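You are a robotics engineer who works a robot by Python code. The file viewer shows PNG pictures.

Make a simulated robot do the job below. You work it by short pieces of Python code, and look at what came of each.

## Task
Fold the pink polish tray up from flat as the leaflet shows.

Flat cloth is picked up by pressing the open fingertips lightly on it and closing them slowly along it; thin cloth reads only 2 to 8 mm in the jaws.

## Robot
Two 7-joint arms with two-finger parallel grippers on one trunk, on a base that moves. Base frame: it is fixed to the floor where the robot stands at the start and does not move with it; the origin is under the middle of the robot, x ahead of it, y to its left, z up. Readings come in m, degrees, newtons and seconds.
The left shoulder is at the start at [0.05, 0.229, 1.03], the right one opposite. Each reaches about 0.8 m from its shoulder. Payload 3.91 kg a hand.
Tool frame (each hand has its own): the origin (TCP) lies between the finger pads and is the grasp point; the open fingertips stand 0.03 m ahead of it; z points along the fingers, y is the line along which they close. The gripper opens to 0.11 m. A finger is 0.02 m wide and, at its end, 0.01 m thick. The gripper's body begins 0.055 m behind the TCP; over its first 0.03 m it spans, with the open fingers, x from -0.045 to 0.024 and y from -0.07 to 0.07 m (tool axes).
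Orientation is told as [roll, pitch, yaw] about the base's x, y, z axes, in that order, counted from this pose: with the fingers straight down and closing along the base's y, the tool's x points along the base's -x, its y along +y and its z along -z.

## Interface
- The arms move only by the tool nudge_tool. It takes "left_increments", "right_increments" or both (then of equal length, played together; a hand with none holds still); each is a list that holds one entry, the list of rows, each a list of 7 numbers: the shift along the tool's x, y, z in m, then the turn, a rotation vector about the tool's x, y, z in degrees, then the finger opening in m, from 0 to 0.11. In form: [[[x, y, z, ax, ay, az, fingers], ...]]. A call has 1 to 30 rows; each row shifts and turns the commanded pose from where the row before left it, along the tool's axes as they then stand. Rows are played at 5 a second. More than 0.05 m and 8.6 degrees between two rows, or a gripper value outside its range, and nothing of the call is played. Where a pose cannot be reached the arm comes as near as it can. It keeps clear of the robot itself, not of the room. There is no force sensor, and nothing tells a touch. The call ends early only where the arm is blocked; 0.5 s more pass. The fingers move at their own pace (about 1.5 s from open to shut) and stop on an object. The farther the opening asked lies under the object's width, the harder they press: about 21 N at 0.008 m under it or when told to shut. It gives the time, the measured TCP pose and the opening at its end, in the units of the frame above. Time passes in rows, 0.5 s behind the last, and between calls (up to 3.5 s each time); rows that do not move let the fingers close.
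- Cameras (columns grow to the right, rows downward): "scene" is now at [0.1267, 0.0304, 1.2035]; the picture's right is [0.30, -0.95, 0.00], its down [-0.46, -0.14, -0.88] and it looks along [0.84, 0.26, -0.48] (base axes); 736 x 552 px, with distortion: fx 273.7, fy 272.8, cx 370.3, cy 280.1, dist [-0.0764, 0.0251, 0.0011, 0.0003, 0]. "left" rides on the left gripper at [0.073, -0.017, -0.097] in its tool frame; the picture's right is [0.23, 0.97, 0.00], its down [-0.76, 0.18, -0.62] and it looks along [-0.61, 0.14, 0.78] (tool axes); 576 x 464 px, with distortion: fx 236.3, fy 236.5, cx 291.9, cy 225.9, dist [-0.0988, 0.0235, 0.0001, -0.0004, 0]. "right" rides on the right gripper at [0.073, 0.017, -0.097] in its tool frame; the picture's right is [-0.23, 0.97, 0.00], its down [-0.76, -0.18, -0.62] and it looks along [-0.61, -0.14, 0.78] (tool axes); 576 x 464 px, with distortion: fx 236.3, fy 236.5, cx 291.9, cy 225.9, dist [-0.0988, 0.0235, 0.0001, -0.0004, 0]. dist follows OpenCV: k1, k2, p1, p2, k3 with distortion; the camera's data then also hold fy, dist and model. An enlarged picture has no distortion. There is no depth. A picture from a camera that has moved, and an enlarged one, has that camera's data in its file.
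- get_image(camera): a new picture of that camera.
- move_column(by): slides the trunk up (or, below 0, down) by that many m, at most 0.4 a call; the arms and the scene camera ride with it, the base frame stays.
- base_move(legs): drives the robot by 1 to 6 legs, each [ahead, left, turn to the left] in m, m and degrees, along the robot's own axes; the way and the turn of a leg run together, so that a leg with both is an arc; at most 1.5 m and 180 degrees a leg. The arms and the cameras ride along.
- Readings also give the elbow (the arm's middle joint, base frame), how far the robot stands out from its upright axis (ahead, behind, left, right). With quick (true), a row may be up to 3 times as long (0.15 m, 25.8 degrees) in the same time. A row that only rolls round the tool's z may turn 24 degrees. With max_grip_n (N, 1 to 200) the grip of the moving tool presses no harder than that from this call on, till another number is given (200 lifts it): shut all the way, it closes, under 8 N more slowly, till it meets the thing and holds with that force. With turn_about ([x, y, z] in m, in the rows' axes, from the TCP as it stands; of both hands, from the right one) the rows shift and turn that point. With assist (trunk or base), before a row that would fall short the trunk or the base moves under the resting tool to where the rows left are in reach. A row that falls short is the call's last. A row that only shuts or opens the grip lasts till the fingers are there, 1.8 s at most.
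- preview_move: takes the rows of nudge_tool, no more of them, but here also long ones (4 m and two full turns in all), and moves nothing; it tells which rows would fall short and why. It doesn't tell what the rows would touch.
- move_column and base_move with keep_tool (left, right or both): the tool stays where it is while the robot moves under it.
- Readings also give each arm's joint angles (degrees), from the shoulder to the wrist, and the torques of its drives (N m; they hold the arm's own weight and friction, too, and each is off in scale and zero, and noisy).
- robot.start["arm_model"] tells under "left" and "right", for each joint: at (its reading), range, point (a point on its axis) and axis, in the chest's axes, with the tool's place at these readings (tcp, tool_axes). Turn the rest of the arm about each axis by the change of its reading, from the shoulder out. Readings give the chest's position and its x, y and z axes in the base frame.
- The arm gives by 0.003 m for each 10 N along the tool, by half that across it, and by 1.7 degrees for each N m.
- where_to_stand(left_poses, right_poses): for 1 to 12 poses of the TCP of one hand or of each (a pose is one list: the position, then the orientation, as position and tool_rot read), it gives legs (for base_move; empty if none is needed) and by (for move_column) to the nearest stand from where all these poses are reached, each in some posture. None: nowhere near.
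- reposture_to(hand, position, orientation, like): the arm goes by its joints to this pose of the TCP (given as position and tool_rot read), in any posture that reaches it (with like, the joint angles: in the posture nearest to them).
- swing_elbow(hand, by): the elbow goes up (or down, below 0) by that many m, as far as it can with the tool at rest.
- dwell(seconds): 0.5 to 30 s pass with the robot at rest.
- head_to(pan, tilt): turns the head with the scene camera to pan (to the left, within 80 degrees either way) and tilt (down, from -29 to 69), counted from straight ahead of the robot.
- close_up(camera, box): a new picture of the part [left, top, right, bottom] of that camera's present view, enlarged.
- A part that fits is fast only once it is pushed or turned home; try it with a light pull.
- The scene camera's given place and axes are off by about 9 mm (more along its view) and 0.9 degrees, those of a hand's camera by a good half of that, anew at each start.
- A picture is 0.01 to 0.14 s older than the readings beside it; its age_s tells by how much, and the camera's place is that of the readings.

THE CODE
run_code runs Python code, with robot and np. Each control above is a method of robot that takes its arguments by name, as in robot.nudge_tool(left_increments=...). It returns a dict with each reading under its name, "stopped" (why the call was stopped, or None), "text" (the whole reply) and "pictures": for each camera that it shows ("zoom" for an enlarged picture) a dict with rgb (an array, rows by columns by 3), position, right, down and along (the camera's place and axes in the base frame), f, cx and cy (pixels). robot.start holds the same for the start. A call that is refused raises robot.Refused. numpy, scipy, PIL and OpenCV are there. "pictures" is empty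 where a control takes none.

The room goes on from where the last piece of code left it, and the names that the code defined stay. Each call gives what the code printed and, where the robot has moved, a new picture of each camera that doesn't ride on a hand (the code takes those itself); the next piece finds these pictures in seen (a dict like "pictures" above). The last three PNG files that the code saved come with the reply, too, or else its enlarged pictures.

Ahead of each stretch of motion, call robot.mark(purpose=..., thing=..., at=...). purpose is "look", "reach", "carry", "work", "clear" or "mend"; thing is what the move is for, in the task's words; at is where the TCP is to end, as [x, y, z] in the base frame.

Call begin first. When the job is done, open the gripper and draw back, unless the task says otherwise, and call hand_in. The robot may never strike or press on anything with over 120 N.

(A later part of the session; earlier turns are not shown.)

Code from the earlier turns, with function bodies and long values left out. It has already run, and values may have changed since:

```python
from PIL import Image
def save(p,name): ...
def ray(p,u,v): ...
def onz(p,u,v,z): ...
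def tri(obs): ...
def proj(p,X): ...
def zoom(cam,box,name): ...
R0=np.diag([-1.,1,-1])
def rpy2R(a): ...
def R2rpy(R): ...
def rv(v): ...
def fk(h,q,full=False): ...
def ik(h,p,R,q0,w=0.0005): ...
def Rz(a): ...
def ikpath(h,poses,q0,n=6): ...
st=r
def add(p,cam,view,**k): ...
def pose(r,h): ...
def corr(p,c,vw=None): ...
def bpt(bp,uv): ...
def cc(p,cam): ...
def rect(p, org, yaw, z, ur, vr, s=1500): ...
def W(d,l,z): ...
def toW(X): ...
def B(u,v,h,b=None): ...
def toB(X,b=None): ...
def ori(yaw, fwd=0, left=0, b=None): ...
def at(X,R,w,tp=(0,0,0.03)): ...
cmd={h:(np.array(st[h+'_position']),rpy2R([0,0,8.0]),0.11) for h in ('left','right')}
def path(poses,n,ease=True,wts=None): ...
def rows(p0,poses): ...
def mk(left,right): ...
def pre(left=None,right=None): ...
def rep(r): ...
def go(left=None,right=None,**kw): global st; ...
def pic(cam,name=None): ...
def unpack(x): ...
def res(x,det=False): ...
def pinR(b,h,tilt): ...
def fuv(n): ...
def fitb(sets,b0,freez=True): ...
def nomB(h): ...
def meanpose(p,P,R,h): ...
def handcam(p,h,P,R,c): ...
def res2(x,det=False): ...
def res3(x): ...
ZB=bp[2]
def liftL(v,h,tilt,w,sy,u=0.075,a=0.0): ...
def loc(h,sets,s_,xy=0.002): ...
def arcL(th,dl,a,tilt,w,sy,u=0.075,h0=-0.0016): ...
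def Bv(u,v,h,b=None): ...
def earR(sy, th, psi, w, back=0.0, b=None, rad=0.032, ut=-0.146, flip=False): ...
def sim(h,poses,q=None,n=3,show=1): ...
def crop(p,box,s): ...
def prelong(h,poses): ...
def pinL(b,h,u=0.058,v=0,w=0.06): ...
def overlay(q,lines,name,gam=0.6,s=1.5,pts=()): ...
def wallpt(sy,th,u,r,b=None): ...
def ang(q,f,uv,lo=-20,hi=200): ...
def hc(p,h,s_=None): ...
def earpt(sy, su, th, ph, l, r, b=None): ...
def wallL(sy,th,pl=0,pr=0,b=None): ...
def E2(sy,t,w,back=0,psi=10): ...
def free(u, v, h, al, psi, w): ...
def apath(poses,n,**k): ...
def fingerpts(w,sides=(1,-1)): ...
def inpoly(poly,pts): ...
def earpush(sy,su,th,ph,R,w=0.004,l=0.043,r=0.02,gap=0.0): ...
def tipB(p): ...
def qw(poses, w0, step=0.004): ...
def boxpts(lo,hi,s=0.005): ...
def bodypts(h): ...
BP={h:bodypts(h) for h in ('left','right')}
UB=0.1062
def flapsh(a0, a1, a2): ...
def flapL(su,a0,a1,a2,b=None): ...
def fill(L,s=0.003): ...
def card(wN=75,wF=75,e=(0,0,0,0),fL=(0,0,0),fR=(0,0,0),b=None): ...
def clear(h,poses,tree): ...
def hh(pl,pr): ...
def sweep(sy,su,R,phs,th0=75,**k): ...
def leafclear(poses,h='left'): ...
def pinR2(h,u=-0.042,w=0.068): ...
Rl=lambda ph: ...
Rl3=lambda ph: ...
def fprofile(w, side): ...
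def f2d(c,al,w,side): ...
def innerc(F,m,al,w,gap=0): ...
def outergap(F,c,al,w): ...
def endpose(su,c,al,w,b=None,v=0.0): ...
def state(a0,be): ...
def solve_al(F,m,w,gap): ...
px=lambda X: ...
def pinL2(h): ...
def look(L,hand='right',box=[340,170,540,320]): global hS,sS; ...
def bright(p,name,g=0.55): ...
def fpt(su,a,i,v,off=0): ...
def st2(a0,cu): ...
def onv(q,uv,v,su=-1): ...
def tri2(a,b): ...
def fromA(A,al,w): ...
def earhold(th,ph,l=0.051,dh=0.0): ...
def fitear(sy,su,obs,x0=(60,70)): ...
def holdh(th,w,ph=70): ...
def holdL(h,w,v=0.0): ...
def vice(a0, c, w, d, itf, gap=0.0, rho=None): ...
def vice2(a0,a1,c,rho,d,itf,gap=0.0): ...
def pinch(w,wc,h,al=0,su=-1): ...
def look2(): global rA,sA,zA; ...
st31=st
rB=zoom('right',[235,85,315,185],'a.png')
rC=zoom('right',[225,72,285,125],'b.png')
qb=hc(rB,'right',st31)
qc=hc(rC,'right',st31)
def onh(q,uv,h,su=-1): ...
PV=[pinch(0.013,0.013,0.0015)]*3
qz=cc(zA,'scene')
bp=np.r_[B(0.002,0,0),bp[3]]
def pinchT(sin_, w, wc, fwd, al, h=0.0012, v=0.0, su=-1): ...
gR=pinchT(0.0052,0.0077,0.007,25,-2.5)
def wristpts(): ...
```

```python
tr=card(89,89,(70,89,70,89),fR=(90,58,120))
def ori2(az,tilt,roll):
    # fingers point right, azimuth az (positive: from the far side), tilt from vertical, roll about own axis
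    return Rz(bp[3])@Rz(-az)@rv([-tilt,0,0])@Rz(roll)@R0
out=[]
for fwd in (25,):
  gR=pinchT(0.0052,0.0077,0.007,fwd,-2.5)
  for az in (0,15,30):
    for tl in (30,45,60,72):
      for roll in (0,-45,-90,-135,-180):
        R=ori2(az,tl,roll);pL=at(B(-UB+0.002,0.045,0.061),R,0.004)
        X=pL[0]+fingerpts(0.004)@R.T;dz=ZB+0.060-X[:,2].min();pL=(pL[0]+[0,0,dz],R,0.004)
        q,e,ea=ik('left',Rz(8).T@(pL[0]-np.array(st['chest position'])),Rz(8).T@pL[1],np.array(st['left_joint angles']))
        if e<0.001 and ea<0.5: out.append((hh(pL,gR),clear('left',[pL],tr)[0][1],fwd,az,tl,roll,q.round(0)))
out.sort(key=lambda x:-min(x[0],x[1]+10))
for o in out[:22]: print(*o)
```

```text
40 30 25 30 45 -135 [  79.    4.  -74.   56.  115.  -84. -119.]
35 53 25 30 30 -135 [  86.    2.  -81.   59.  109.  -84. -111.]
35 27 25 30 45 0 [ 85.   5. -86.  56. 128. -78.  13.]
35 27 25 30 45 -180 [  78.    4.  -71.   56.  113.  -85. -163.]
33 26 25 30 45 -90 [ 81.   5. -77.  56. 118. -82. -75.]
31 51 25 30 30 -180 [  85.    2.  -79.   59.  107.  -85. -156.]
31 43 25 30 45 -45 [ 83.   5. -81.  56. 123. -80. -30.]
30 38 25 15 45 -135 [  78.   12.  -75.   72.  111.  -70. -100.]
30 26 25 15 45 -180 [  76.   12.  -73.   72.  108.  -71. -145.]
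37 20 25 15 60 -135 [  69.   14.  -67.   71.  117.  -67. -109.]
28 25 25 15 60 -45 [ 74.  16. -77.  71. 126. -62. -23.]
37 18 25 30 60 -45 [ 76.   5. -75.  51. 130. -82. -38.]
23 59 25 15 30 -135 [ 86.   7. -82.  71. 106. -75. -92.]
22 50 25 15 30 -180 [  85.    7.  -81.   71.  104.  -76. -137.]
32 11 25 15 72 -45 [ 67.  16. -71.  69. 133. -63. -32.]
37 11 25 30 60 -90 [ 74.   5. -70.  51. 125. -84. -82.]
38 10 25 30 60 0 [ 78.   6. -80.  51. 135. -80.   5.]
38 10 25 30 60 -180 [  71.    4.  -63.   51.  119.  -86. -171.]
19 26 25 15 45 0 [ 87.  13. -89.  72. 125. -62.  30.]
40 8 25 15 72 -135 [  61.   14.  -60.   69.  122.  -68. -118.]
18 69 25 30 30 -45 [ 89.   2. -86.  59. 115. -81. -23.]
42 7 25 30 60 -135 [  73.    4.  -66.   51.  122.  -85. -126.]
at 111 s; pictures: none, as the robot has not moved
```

```python
out=[]
for fwd in (25,30):
  gR=pinchT(0.0052,0.0077,0.007,fwd,-2.5,v=-0.0)
  for az in (30,45,60):
    for tl in (15,20,25):
      for tot in (-135,-160,-180):
        R=ori2(az,tl,tot+az);pL=at(B(-UB+0.004,0.047,0.0605),R,0.004)
        q,e,ea=ik('left',Rz(8).T@(pL[0]-np.array(st['chest position'])),Rz(8).T@pL[1],np.array(st['left_joint angles']))
        if e<0.001 and ea<0.5: out.append((hh(pL,gR),fwd,az,tl,tot,round(np.degrees(np.arcsin(np.sin(np.radians(tl))*np.cos(np.radians(az))))),q.round(0)))
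for o in sorted(out,key=lambda x:(x[1],x[5],-x[0])):
    if o[0]>=18: print(*o)
```

```text
34 25 60 15 -180 7 [  92.  -10.  -88.   47.  105.  -94. -126.]
31 25 60 15 -160 7 [  92.  -10.  -88.   47.  105.  -94. -106.]
22 25 60 15 -135 7 [ 93. -10. -89.  47. 106. -94. -81.]
41 25 60 20 -180 10 [  90.  -11.  -86.   41.  107.  -97. -129.]
38 25 60 20 -160 10 [  91.  -11.  -86.   41.  108.  -96. -109.]
29 25 60 20 -135 10 [ 91. -11. -87.  41. 109. -96. -84.]
30 25 45 15 -180 11 [  91.   -6.  -87.   54.  104.  -90. -123.]
27 25 45 15 -160 11 [  92.   -6.  -88.   54.  105.  -90. -103.]
46 25 60 25 -180 12 [  89.  -13.  -84.   34.  109.  -99. -133.]
41 25 60 25 -160 12 [  90.  -13.  -85.   34.  110.  -99. -113.]
36 25 60 25 -135 12 [ 90. -13. -86.  34. 111. -99. -88.]
24 25 30 15 -180 13 [  91.   -3.  -87.   60.  103.  -86. -120.]
20 25 30 15 -160 13 [  92.   -3.  -88.   60.  103.  -85. -101.]
36 25 45 20 -180 14 [  90.   -6.  -85.   51.  106.  -91. -126.]
32 25 45 20 -160 14 [  90.   -6.  -86.   51.  107.  -90. -106.]
23 25 45 20 -135 14 [ 91.  -6. -87.  51. 108. -90. -81.]
42 25 45 25 -180 17 [  88.   -5.  -83.   48.  108.  -92. -129.]
38 25 45 25 -160 17 [  88.   -5.  -84.   48.  109.  -91. -109.]
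29 25 45 25 -135 17 [ 89.  -5. -85.  48. 110. -91. -84.]
28 25 30 20 -180 17 [  89.   -1.  -85.   60.  105.  -85. -123.]
25 25 30 20 -160 17 [  90.   -1.  -86.   60.  105.  -84. -103.]
18 25 30 20 -135 17 [ 90.  -1. -87.  60. 106. -84. -78.]
33 25 30 25 -180 21 [  87.    1.  -83.   60.  106.  -84. -125.]
30 25 30 25 -160 21 [  88.    1.  -83.   60.  107.  -84. -105.]
25 25 30 25 -135 21 [ 88.   1. -85.  60. 108. -83. -80.]
45 30 60 15 -180 7 [  92.  -10.  -88.   47.  105.  -94. -126.]
42 30 60 15 -160 7 [  92.  -10.  -88.   47.  105.  -94. -106.]
33 30 60 15 -135 7 [ 93. -10. -89.  47. 106. -94. -81.]
50 30 60 20 -180 10 [  90.  -11.  -86.   41.  107.  -97. -129.]
47 30 60 20 -160 10 [  91.  -11.  -86.   41.  108.  -96. -109.]
41 30 60 20 -135 10 [ 91. -11. -87.  41. 109. -96. -84.]
40 30 45 15 -180 11 [  91.   -6.  -87.   54.  104.  -90. -123.]
37 30 45 15 -160 11 [  92.   -6.  -88.   54.  105.  -90. -103.]
30 30 45 15 -135 11 [ 92.  -6. -89.  54. 106. -89. -78.]
50 30 60 25 -180 12 [  89.  -13.  -84.   34.  109.  -99. -133.]
49 30 60 25 -160 12 [  90.  -13.  -85.   34.  110.  -99. -113.]
45 30 60 25 -135 12 [ 90. -13. -86.  34. 111. -99. -88.]
35 30 30 15 -180 13 [  91.   -3.  -87.   60.  103.  -86. -120.]
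31 30 30 15 -160 13 [  92.   -3.  -88.   60.  103.  -85. -101.]
25 30 30 15 -135 13 [ 92.  -3. -89.  60. 104. -85. -76.]
46 30 45 20 -180 14 [  90.   -6.  -85.   51.  106.  -91. -126.]
43 30 45 20 -160 14 [  90.   -6.  -86.   51.  107.  -90. -106.]
35 30 45 20 -135 14 [ 91.  -6. -87.  51. 108. -90. -81.]
49 30 45 25 -180 17 [  88.   -5.  -83.   48.  108.  -92. -129.]
47 30 45 25 -160 17 [  88.   -5.  -84.   48.  109.  -91. -109.]
41 30 45 25 -135 17 [ 89.  -5. -85.  48. 110. -91. -84.]
39 30 30 20 -180 17 [  89.   -1.  -85.   60.  105.  -85. -123.]
35 30 30 20 -160 17 [  90.   -1.  -86.   60.  105.  -84. -103.]
30 30 30 20 -135 17 [ 90.  -1. -87.  60. 106. -84. -78.]
43 30 30 25 -180 21 [  87.    1.  -83.   60.  106.  -84. -125.]
40 30 30 25 -160 21 [  88.    1.  -83.   60.  107.  -84. -105.]
35 30 30 25 -135 21 [ 88.   1. -85.  60. 108. -83. -80.]
at 111 s; pictures: none, as the robot has not moved
```

```python
RP=ori2(78,13,-175+78)
def press(h,w=0.0,v=0.042): return at(B(-UB+0.0042,v,h),RP,w,(-0.01,0.0042,0.03))
print('y axis (u comp)',toB(bp[:3]+RP[:,1]),'x',toB(bp[:3]+RP[:,0]),'tip centre',tipB(press(0.0607)))
Pr_=[pinchT(0.0122,0.013,0.013,f,0,0.0015) for f in (5,12,19,25)]+[pinchT(0.009,0.010,0.0095,25,-1.5),pinchT(0.0056,0.0077,0.0062,25,-2.5),pinchT(0.0052,0.0077,0.0062,25,-2.5)]
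gR=Pr_[-1]
hovP=press(0.068)
Pl_=[cmd['left']]*7+qw(apath([cmd['left'],at(B(0.118,0.003,0.078),ori(-97,0,0),0.0223),at(B(0.04,0.05,0.095),ori(-130,-5,0),0.0),at(B(-0.07,0.062,0.09),ori(-168,-12,-2),0.0),hovP],14,wts=[2.5,6,7,2.6]),0.0223,0.01)
print(len(Pl_),[hh(p,gR) for p in Pl_[7:]]);print(clear('left',Pl_[7:],tr));print(leafclear(Pl_[7:]));print(clear('right',Pr_,tr),[round(p[2],4) for p in Pl_])
pre(Pl_+[press(0.052)],Pr_)
```

```text
y axis (u comp) [-0.9955  0.0902  0.0274] x [ 0.0819  0.9713 -0.2233] tip centre [-0.097   0.0513  0.0584]
22 [106, 108, 111, 108, 100, 91, 81, 72, 65, 60, 55, 50, 46, 44, 39]
[(9, 85), (21, 99), (28, 108), (32, 113), (40, 117), (38, 121), (38, 123), (38, 122), (37, 121), (36, 120), (35, 118), (33, 115), (27, 109), (14, 97), (5, 88)]
[(105, 110), (109, 111), (111, 113), (109, 118), (106, 130), (107, 153), (111, 183), (115, 212), (123, 247), (136, 281), (152, 303), (170, 321), (179, 335), (182, 345), (183, 352)]
[(1, 28), (1, 25), (1, 21), (1, 15), (0, 14), (0, 14), (0, 14)] [0.0223, 0.0223, 0.0223, 0.0223, 0.0223, 0.0223, 0.0223, 0.0223, 0.0223, 0.0223, 0.0223, 0.0117, 0.0117, 0.0117, 0.0, 0.0, 0.0, 0.0, 0.0, 0.0, 0.0, 0.0]
every row is in reach
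at 111 s; pictures: scene
```

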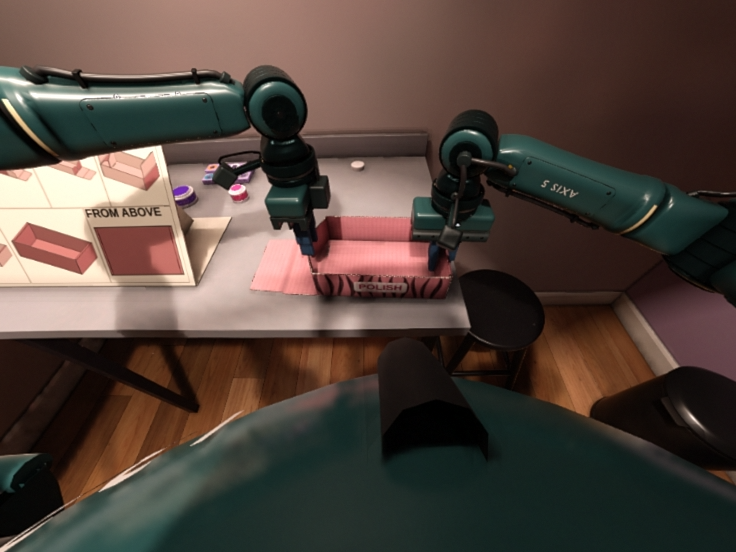

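```python
def press(h,w=0.0,v=0.057,su=-1): return at(B(-UB+0.0042,v,h),RP,w,(0.01,0.0042,0.03))
robot.mark(purpose='work',thing='right inner end panel of the tray: hold it over the slots',at=[float(x) for x in gR[0]])
go(right=Pr_);st33=st
look2()
```

```text
t 113.1 stopped None chest [0.2353, 0.0405, 1.0303]
left meas-cmd mm (blank u,v,h) [-1.1  0.   3.7] deg [0.   0.   0.14] w 0.0217 q [99.7, 33.4, -98.9, 102.1, 97.2, -84.9, -25.4] tq [10.15, -0.03, 4.39, -0.67, 0.16, 0.03, -0.02]
right meas-cmd mm (blank u,v,h) [-0.2  0.7  0.2] deg [0.52 0.34 0.19] w 0.0074 q [71.9, 35.4, -79.8, 123.3, -127.7, 98.4, -94.1] tq [11.98, 1.88, 5.55, 0.45, -0.27, 0.34, -0.09]
at 113 s; pictures: scene, a.png, b.png, c.png
```

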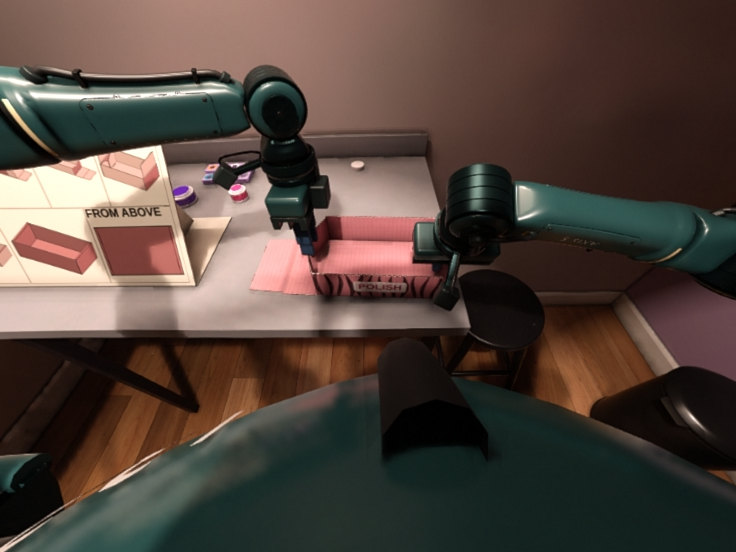

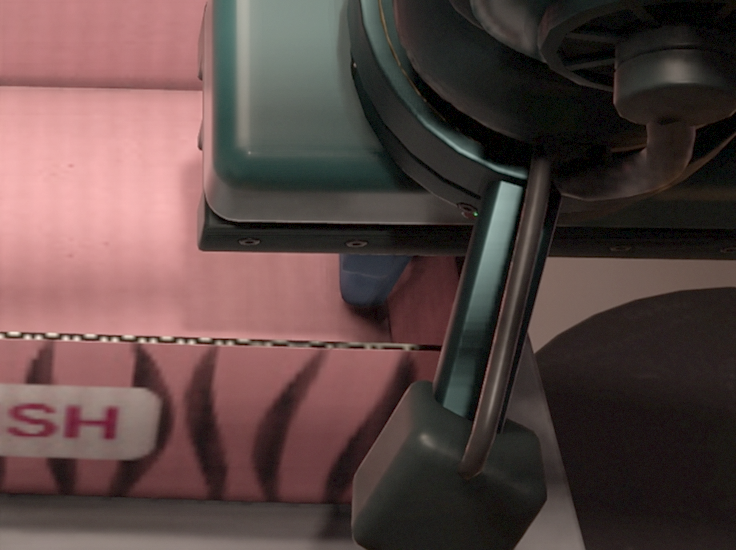

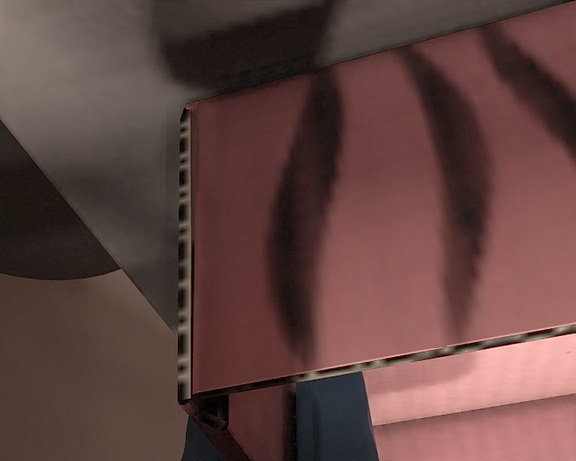

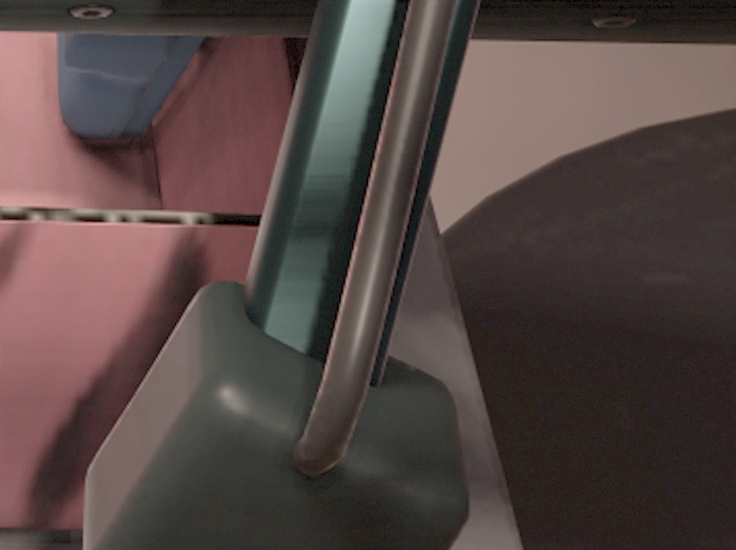

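```python
hovP=press(0.067)
Pl_=qw(apath([cmd['left'],at(B(0.118,0.003,0.078),ori(-97,0,0),0.0223),at(B(0.04,0.05,0.095),ori(-130,-5,0),0.0),at(B(-0.07,0.06,0.092),ori(-168,-12,-2),0.0),hovP],14,wts=[2.5,6,7,2.6]),0.0223,0.01)
print([hh(p,cmd['right']) for p in Pl_],clear('left',Pl_,tr))
robot.mark(purpose='reach',thing='top of the right end wall of the tray',at=[float(x) for x in hovP[0]])
go(left=Pl_);st34=st
l34=pic('left','a.png');l34a=zoom('left',[190,70,390,250],'b.png');bright(l34a,'b.png',0.6)
r34=zoom('right',[230,150,330,260],'c.png');bright(r34,'c.png',0.45)
```

```text
[106, 108, 111, 108, 100, 92, 81, 72, 64, 59, 53, 47, 43, 40, 37] [(9, 85), (21, 99), (28, 108), (32, 113), (40, 117), (38, 121), (38, 123), (38, 122), (37, 122), (37, 121), (36, 119), (34, 117), (29, 111), (16, 100), (9, 90)]
t 116.8 stopped None chest [0.2348, 0.0383, 1.0279]
left meas-cmd mm (blank u,v,h) [ 0.6 -2.6  0.1] deg [ 0.01  0.   -0.09] w 0.0 q [94.8, -13.1, -90.6, 43.2, 106.3, -97.7, -120.9] tq [14.14, 1.5, 4.28, -0.6, 0.18, -0.13, 0.02]
right meas-cmd mm (blank u,v,h) [-0.3  0.9  0.3] deg [ 0.44  0.24 -0.05] w 0.0069 q [72.2, 35.3, -79.6, 123.3, -127.3, 98.7, -94.0] tq [11.91, 0.65, 5.73, 0.69, -0.23, 0.12, -0.07]
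at 117 s; pictures: scene, a.png, b.png, c.png
```

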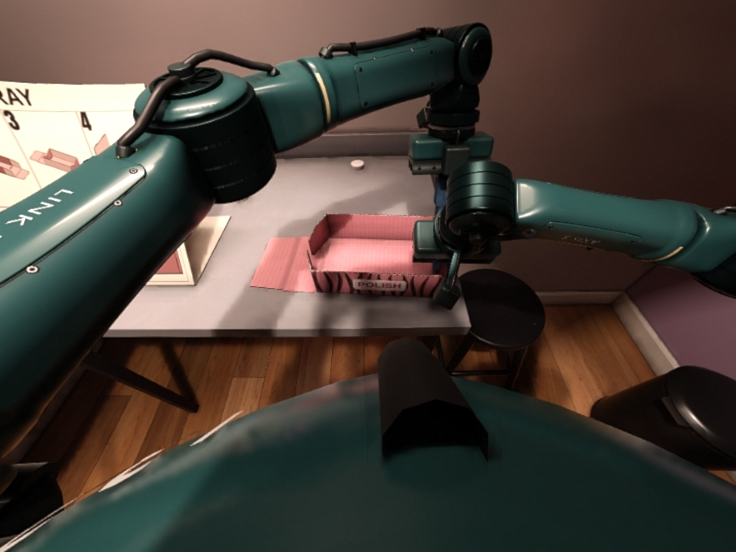

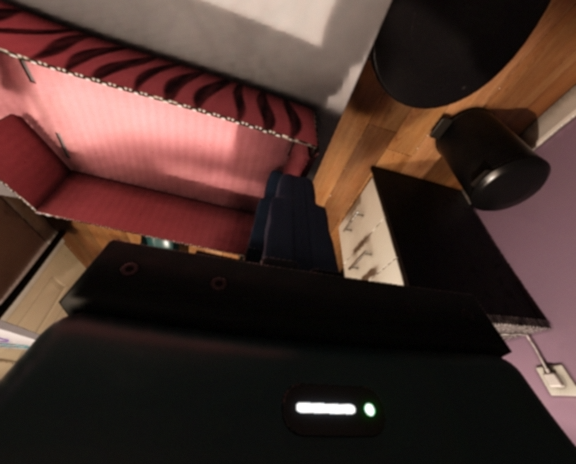

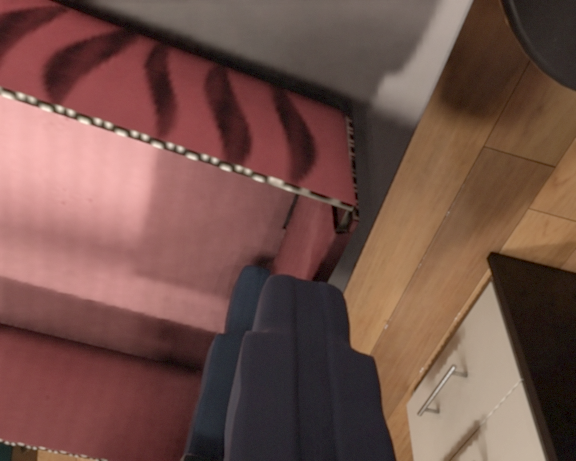

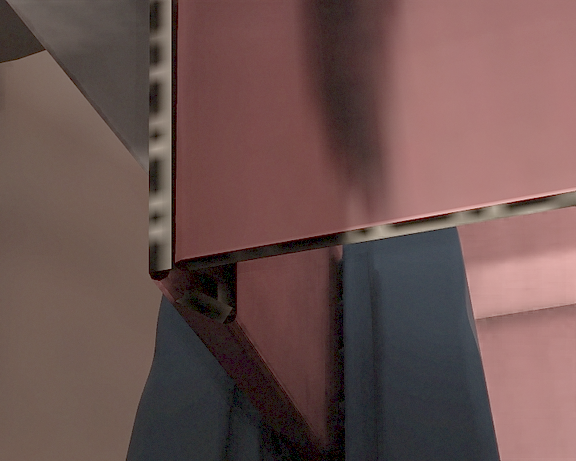

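```python
l34b=zoom('left',[270,125,335,190],'a.png');bright(l34b,'a.png',0.5)
ql=hc(l34b,'left',st34)
P,R=meanpose(l34b,*pose(st34,'left'),'left');print((toB(P)-toB(cmd['left'][0]))*1000, toB(P+R@[.01,.0042,.03])+[UB,0,0])
sl=[[B(-u,v,0) for u,v in ((.1035,.0212),(.1035,.0489),(.0998,.0489),(.0998,.0212),(.1035,.0212))]]
overlay(ql,sl+flapL(-1,91,58,120)+wallL(1,89,70,89)[:1],'b.png',gam=0.5)
overlay(hc(l34,'left',st34),sl+flapL(-1,91,58,120)+wallL(1,89,70,89)+wallL(-1,89,70,89),'c.png',gam=0.6)
```

```text
[-0.0166 -1.3085  0.8252] [0.0042 0.0557 0.0678]
at 117 s; pictures: a.png, b.png, c.png
```

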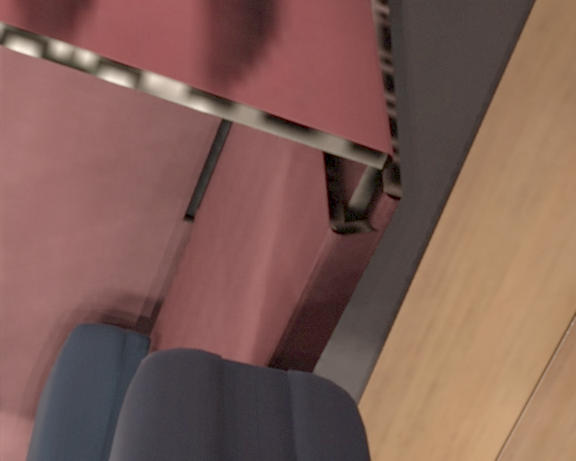

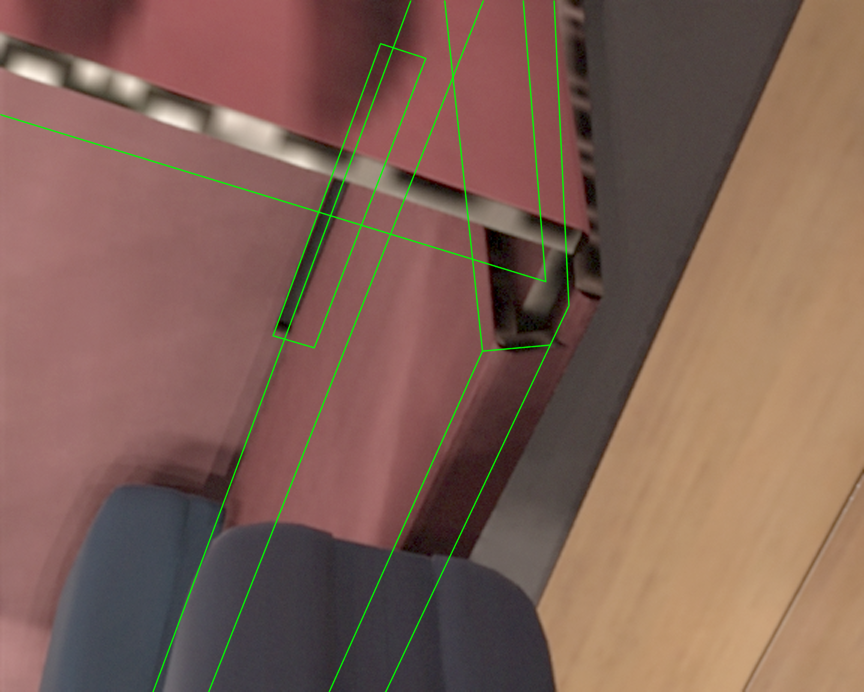

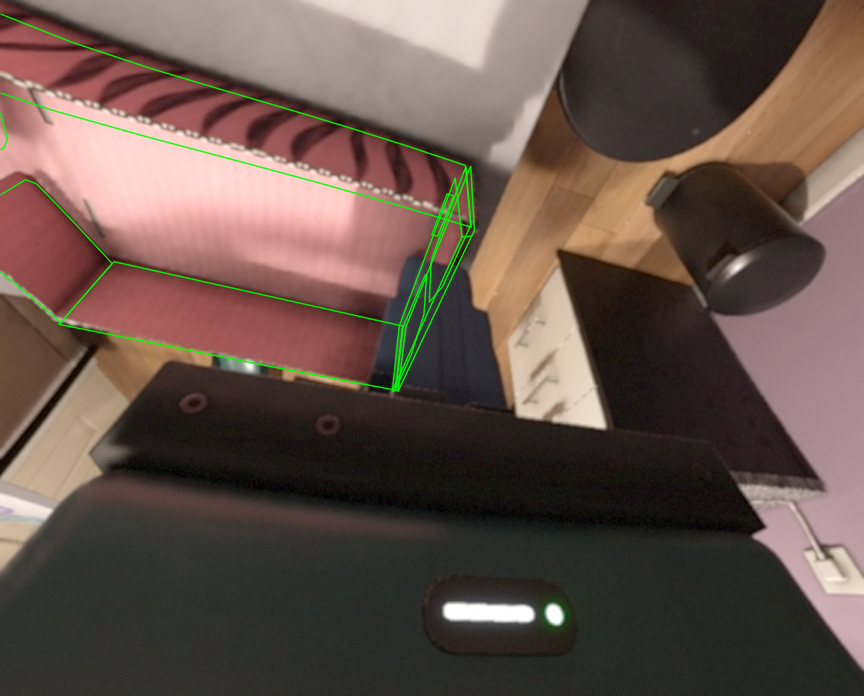

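```python
cmd['left']=(cmd['left'][0]+Bv(0,-0.001,0.0004),cmd['left'][1],cmd['left'][2])
Pl_=[press(h) for h in (0.0635,0.0605,0.058,0.056,0.0542,0.053,0.053)]
robot.mark(purpose='work',thing='top of the right end wall of the tray: press the tabs into the slots',at=[float(x) for x in Pl_[-1][0]])
go(left=Pl_);st35=st
def look3():
    global lA,rA
    lA=zoom('left',[265,125,340,200],'a.png');bright(lA,'a.png',0.5)
    rA=zoom('right',[230,170,310,250],'b.png');bright(rA,'b.png',0.45)
look3()
```

```text
t 118.2 stopped None chest [0.2344, 0.0383, 1.028]
left meas-cmd mm (blank u,v,h) [0.1 0.  4.8] deg [-0.29  0.05  0.08] w 0.0 q [93.6, -13.1, -90.7, 42.7, 105.5, -96.7, -121.5] tq [10.38, 0.51, 1.91, -1.13, -0.41, 0.01, -0.02]
right meas-cmd mm (blank u,v,h) [0.7 1.  0.4] deg [0.53 0.24 0.19] w 0.0073 q [72.1, 35.3, -79.6, 123.1, -127.3, 98.5, -94.2] tq [12.31, 1.24, 6.11, 1.34, -0.13, 0.25, -0.08]
at 118 s; pictures: scene, a.png, b.png
```

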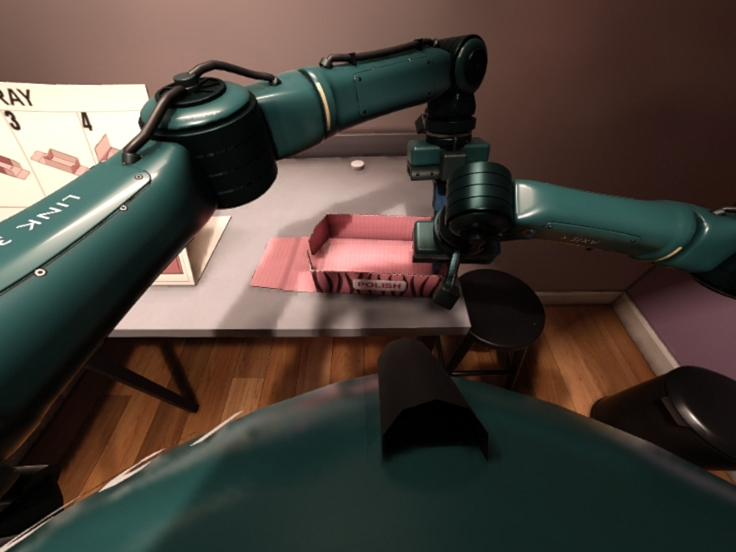

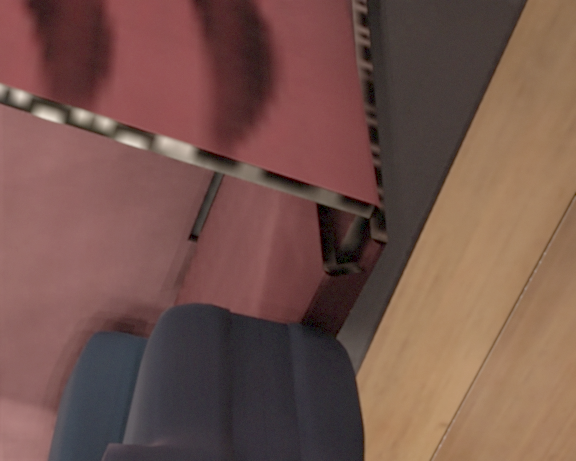

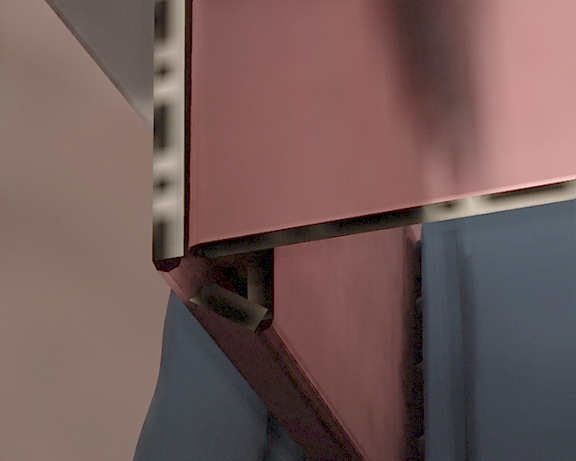

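```python
Pl_=[press(h) for h in (0.0515,0.050,0.049,0.049)]
go(left=Pl_);st36=st
look3()
```

```text
t 119.1 stopped None chest [0.234, 0.0398, 1.0263]
left meas-cmd mm (blank u,v,h) [0.7 0.6 7. ] deg [-0.47 -0.08  0.03] w 0.0 q [93.3, -13.1, -90.6, 42.5, 105.3, -96.7, -121.8] tq [8.6, 1.73, 0.72, -1.14, -0.89, 0.46, 0.0]
right meas-cmd mm (blank u,v,h) [0.7 0.9 0.8] deg [0.52 0.34 0.09] w 0.0074 q [72.1, 35.3, -79.6, 123.1, -127.3, 98.5, -94.2] tq [12.11, 0.89, 5.99, 1.55, 0.02, 0.29, -0.09]
at 120 s; pictures: scene, a.png, b.png
```

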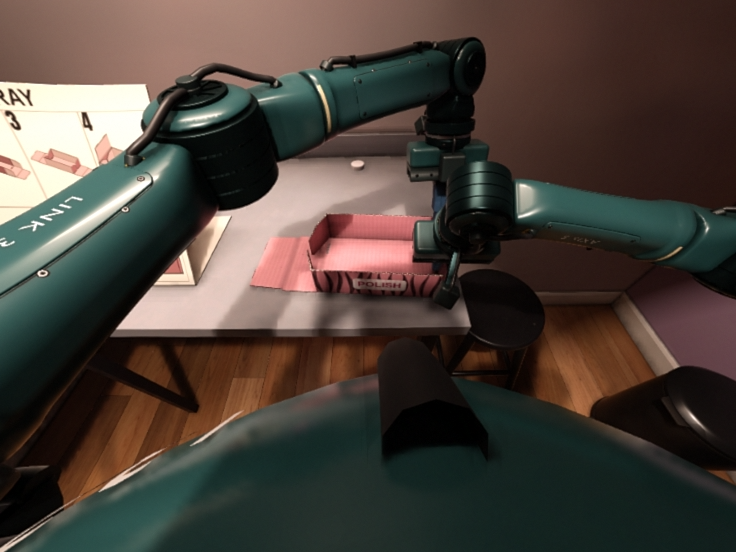

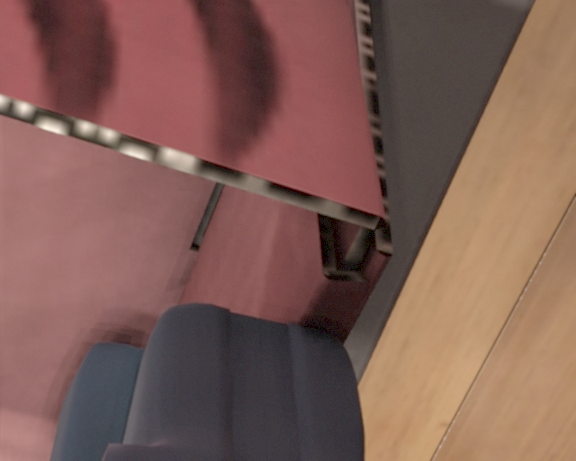

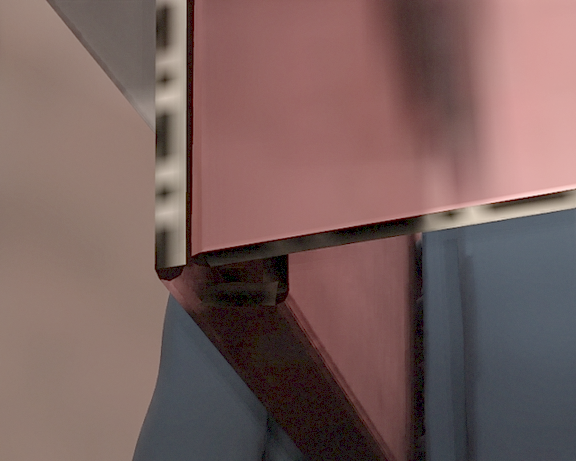

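```python
import inspect
s=pic('scene','s.png')
sA=zoom('scene',[320,150,560,330],'a.png');bright(sA,'a.png',0.6)
l=pic('left');r=pic('right')
im=np.concatenate([l['rgb'],r['rgb']],1);im=np.clip(255*(im/255.)**0.6,0,255).astype(np.uint8)
Image.fromarray(im).resize((1728,696)).save('b.png')
print(st['text'])
```

```text
time: 119.1
left_position: [0.7342, 0.0042, 0.869]
left_tool_rot: [2.1, -12.9, -170.5]
left_width: 0.0
left_joint angles: [93.3, -13.1, -90.6, 42.5, 105.3, -96.7, -121.8]
left_joint torques: [8.6, 1.73, 0.72, -1.14, -0.89, 0.46, 0.0]
left_elbow: [0.5585, 0.2245, 1.0451]
right_position: [0.669, -0.0076, 0.8152]
right_tool_rot: [-1.9, -24.7, 4.6]
right_width: 0.0074
right_joint angles: [72.1, 35.3, -79.6, 123.1, -127.3, 98.5, -94.2]
right_joint torques: [12.11, 0.89, 5.99, 1.55, 0.02, 0.29, -0.09]
right_elbow: [0.5907, -0.3089, 0.9512]
left joints allow a turn about the tool's z of: [50.0, -300.0]
trunk travel left (down, up): [-0.25, 0.253]
robot x, y, heading: [0.2359, 0.0391, 7.8]
stands out: [0.612, 0.295, 0.295, 0.454]
chest position: [0.234, 0.0398, 1.0263]
chest axes: [[0.9902, 0.1397, 0.0012], [-0.1397, 0.9902, -0.0003], [-0.0012, 0.0001, 1.0]]
head pan, tilt: [0.0, 51.9]
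at 120 s; pictures: s.png, a.png, b.png
```

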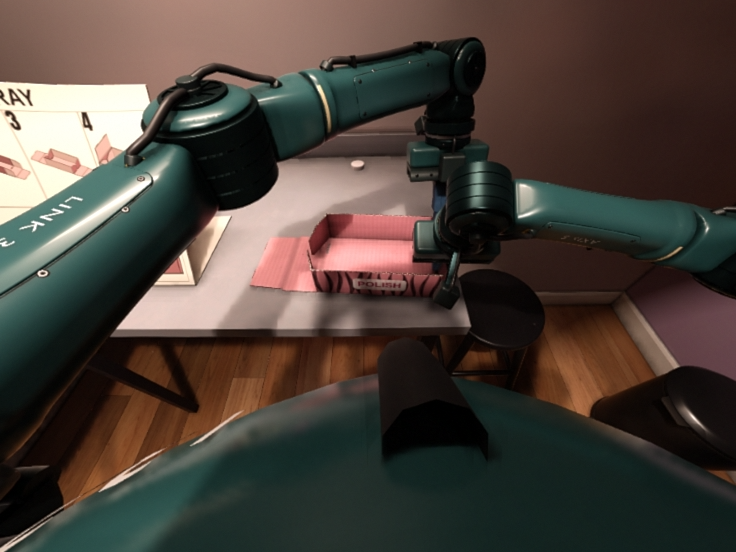

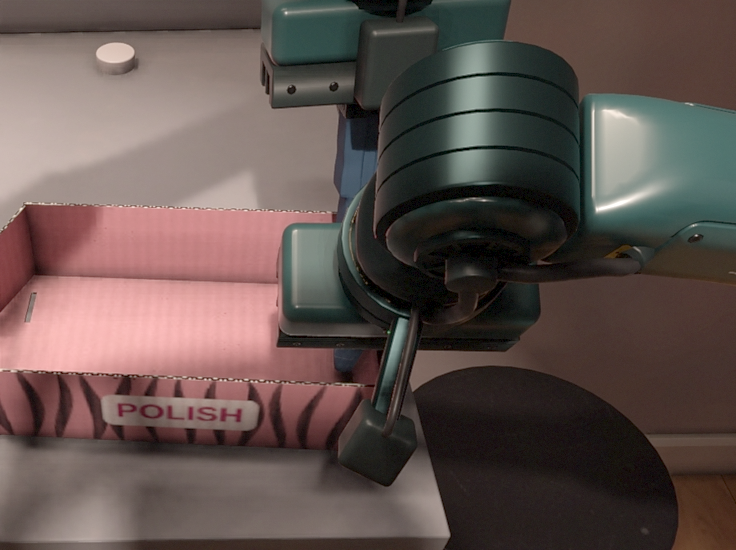

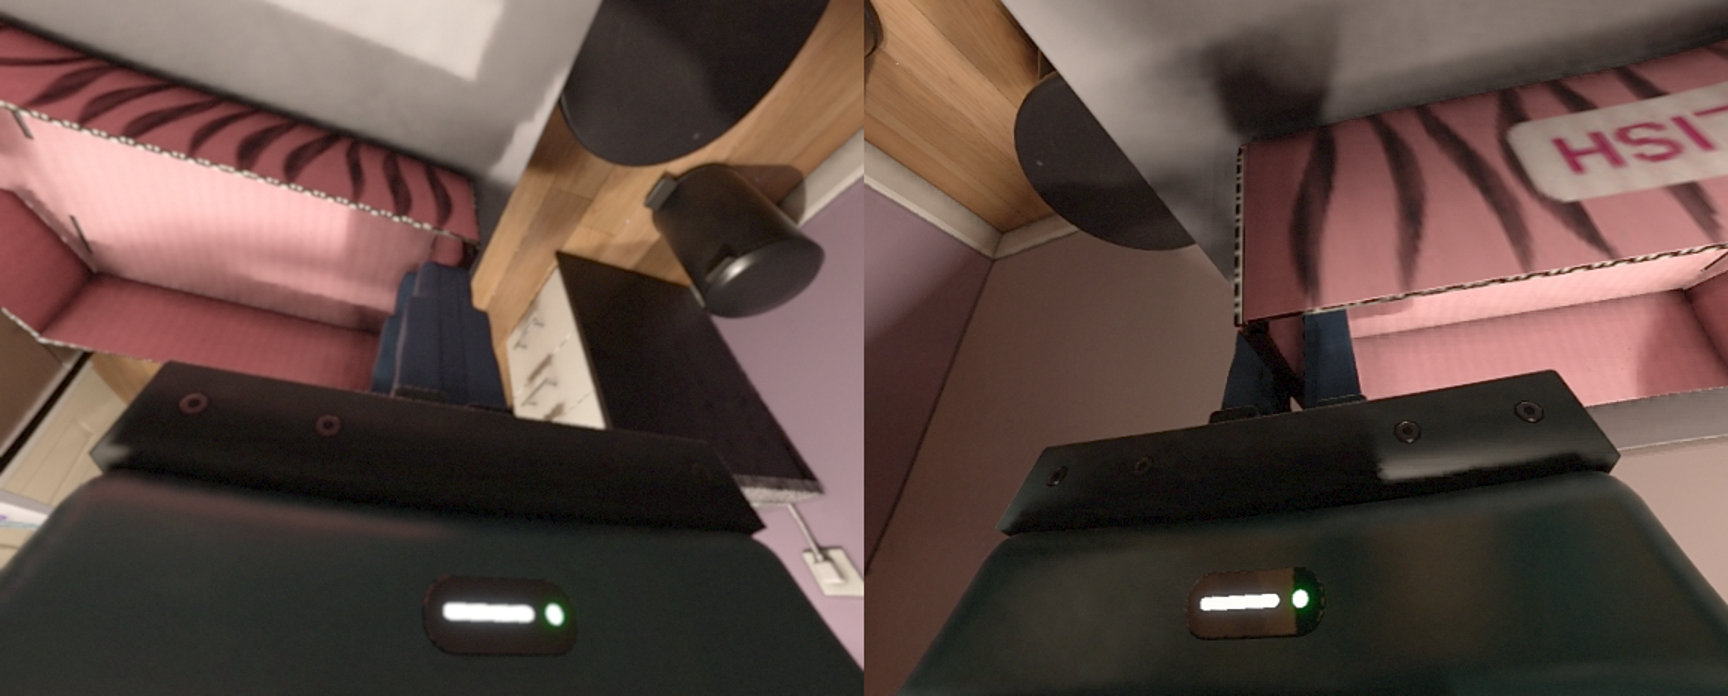

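```python
look3()
```

```text
at 120 s; pictures: a.png, b.png
```

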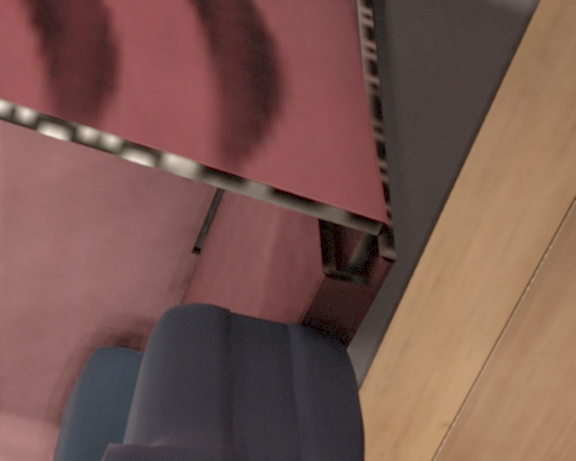

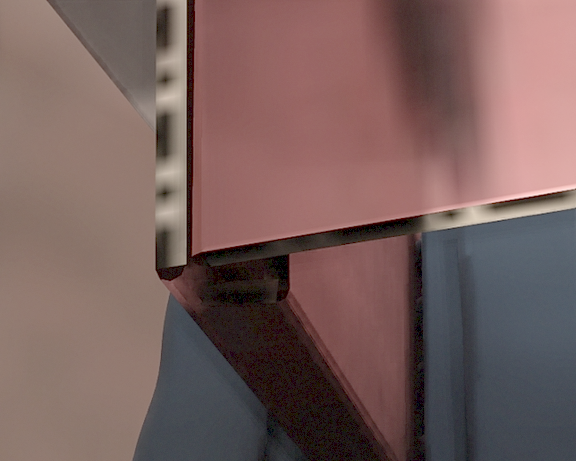

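```python
z=zoom('scene',[235,205,355,300],'a.png');bright(z,'a.png',0.7)
```

```text
at 120 s; pictures: a.png
```

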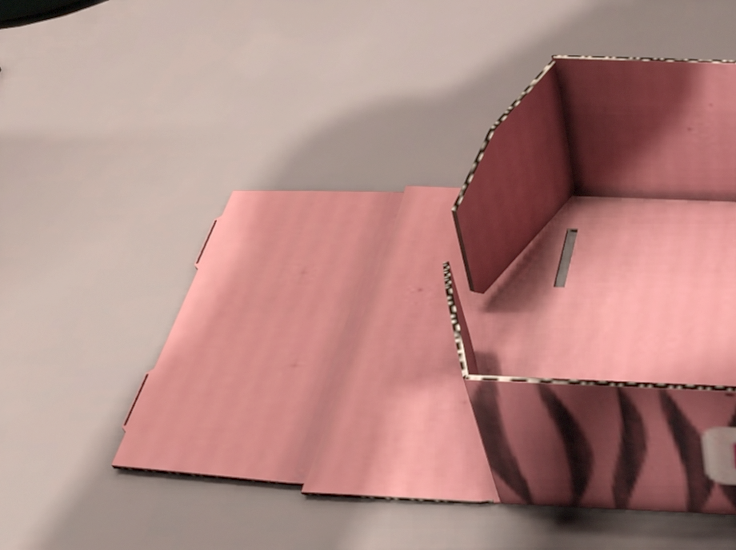

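```python
robot.mark(purpose='work',thing='right end wall of the polish tray (check that the tabs hold)',at=list(map(float,cmd['right'][0])))
p=cmd['right']
go(right=[(p[0],p[1],0.017)]*2)
look3()
```

```text
t 120.5 stopped None chest [0.2339, 0.0398, 1.0262]
left meas-cmd mm (blank u,v,h) [-0.3  0.4  7. ] deg [-0.37 -0.06  0.  ] w 0.0 q [93.3, -13.1, -90.7, 42.5, 105.3, -96.7, -121.8] tq [9.38, 1.43, 0.98, -1.0, -0.75, 0.28, 0.03]
right meas-cmd mm (blank u,v,h) [0.8 0.5 0. ] deg [-0.02  0.2   0.14] w 0.0172 q [72.3, 35.0, -79.8, 123.1, -127.3, 99.1, -94.0] tq [12.39, 0.07, 5.69, 0.42, -0.33, 0.07, -0.05]
at 121 s; pictures: scene, a.png, b.png
```

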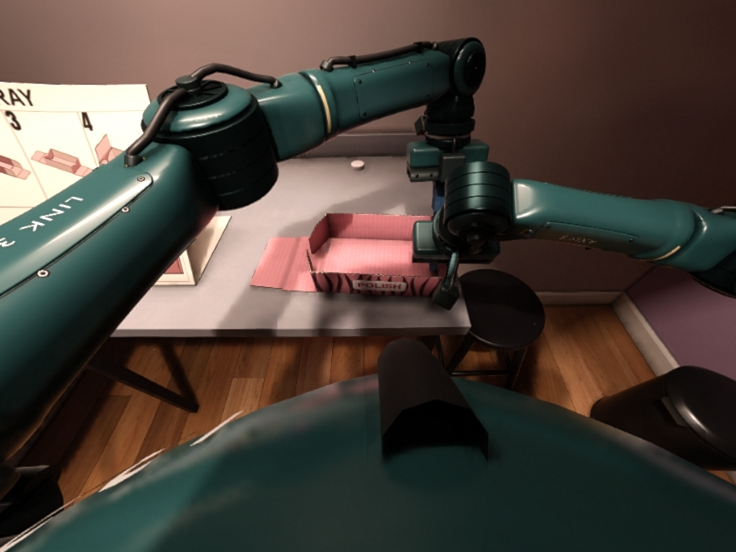

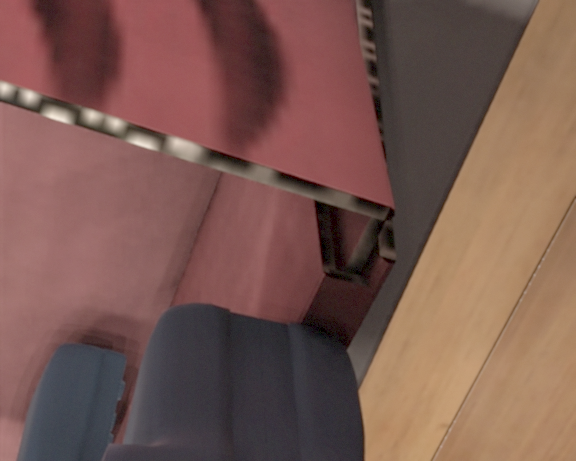

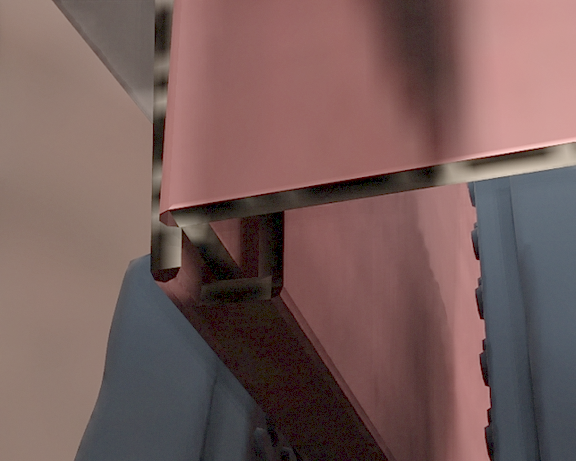

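```python
L=[press(0.054),press(0.059),press(0.064),press(0.068)]
robot.mark(purpose='clear',thing='right end wall of the polish tray',at=list(map(float,L[-1][0])))
go(left=L)
look3()
```

```text
t 121.9 stopped None chest [0.2358, 0.0406, 1.0287]
left meas-cmd mm (blank u,v,h) [-0.   1.   0.6] deg [-0.08 -0.02  0.04] w 0.0 q [94.5, -13.2, -89.6, 42.4, 105.4, -98.2, -121.4] tq [14.82, 1.33, 4.18, -0.73, 0.18, -0.3, 0.03]
right meas-cmd mm (blank u,v,h) [-0.8  0.8 -0.1] deg [0.07 0.21 0.18] w 0.0173 q [72.3, 35.0, -79.7, 123.1, -127.3, 99.1, -94.1] tq [11.84, 0.84, 6.08, 0.64, -0.33, -0.03, -0.06]
at 122 s; pictures: scene, a.png, b.png
```

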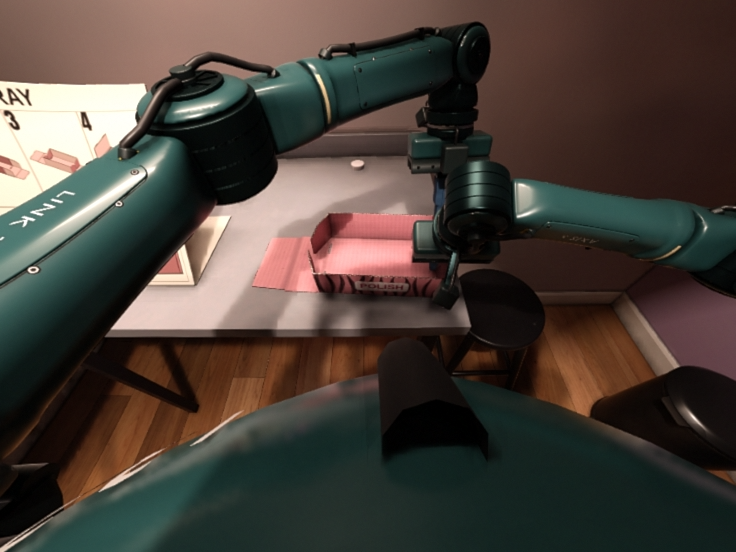

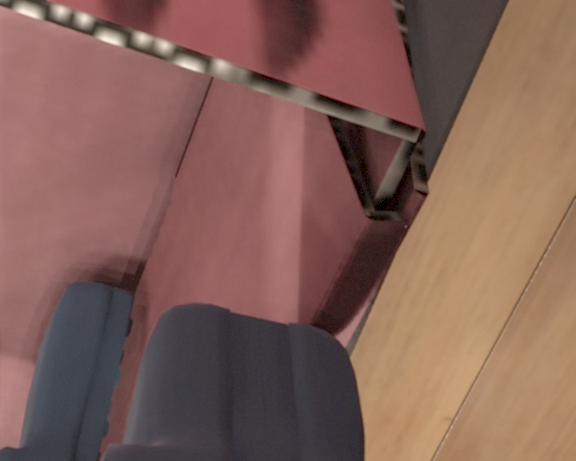

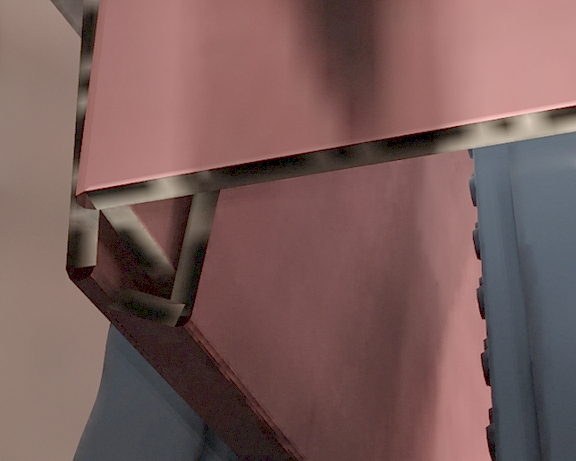

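```python
l1=zoom('left',[270,115,330,190],'a.png');bright(l1,'a.png',0.45)
r1=zoom('right',[215,80,335,280],'b.png');bright(r1,'b.png',0.45)
print(l1['rgb'].shape,r1['rgb'].shape)
```

```text
(461, 576, 3) (461, 576, 3)
at 122 s; pictures: a.png, b.png
```

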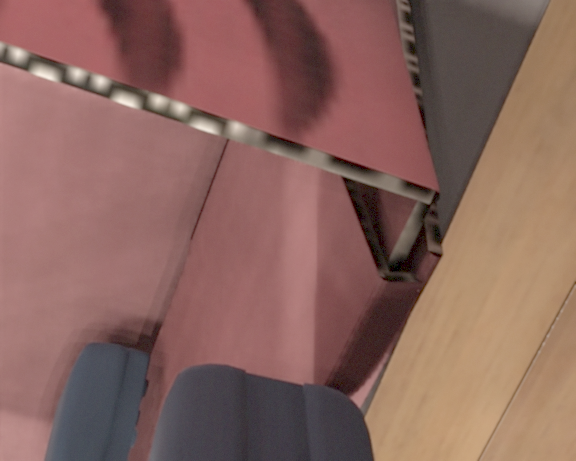

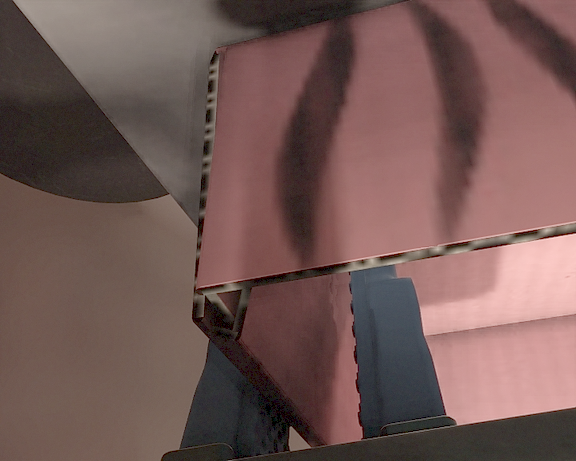

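```python
ql=hc(l1,'left');qr=hc(r1,'right')
for h in (0,0.002,0.004):
    print(h,[ (onh(ql,uv,h)*1000).round(1) for uv in ((228,138),(192,238),(150,350),(148,352))])
print('left: outer top',onv(ql,(437,253),0.0668)*1000,'strip ends',onv(ql,(415,277),0.064)*1000,onv(ql,(385,277),0.064)*1000,'panel',onv(ql,(349,180),0.063)*1000)
print('right: outer base',onv(qr,(214,50),-0.0668)*1000,'outer top',onv(qr,(198,318),-0.0668)*1000,'strip',onv(qr,(212,327),-0.064)*1000,onv(qr,(236,335),-0.064)*1000,'panel',onv(qr,(246,290),-0.063)*1000)
P,R=pose(st,'right');w=st['right_width']
print('inner tip',[(toB(P+R@np.array([x,w/2,0.03]))+[UB,0,0]).round(4) for x in (-.01,.01)])
print('outer tip',[(toB(P+R@np.array([x,-w/2,0.03]))+[UB,0,0]).round(4) for x in (-.01,.01)])
overlay(ql,[[B(-UB+s,v,0) for s,v in ((.0027,.021),(.0064,.021),(.0064,.049),(.0027,.049),(.0027,.021))],[P+R@np.array([x,w/2,0.03]) for x in (-.01,.01)]],'a.png',0.45)
```

```text
0 [array([ 9.6, 41.5]), array([ 9.7, 24.6]), array([10.1,  2.7]), array([10.3,  2.2])]
0.002 [array([ 9.9, 42.7]), array([10. , 25.9]), array([10.4,  4.2]), array([10.6,  3.8])]
0.004 [array([10.3, 43.8]), array([10.3, 27.2]), array([10.7,  5.8]), array([10.9,  5.3])]
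left: outer top [-6.3193 53.8903] strip ends [-5.0049 54.9184] [-1.5224 56.5064] panel [ 1.482  38.6709]
right: outer base [-2.4381  2.8103] outer top [-2.5444 57.8874] strip [-1.781  57.9577] [ 1.7343 59.7873] panel [ 2.7058 52.2633]
inner tip [array([0.0093, 0.0099, 0.0093]), array([ 0.0092, -0.0083,  0.0009])]
outer tip [array([-0.008 ,  0.0096,  0.01  ]), array([-0.0081, -0.0085,  0.0016])]
at 122 s; pictures: a.png
```

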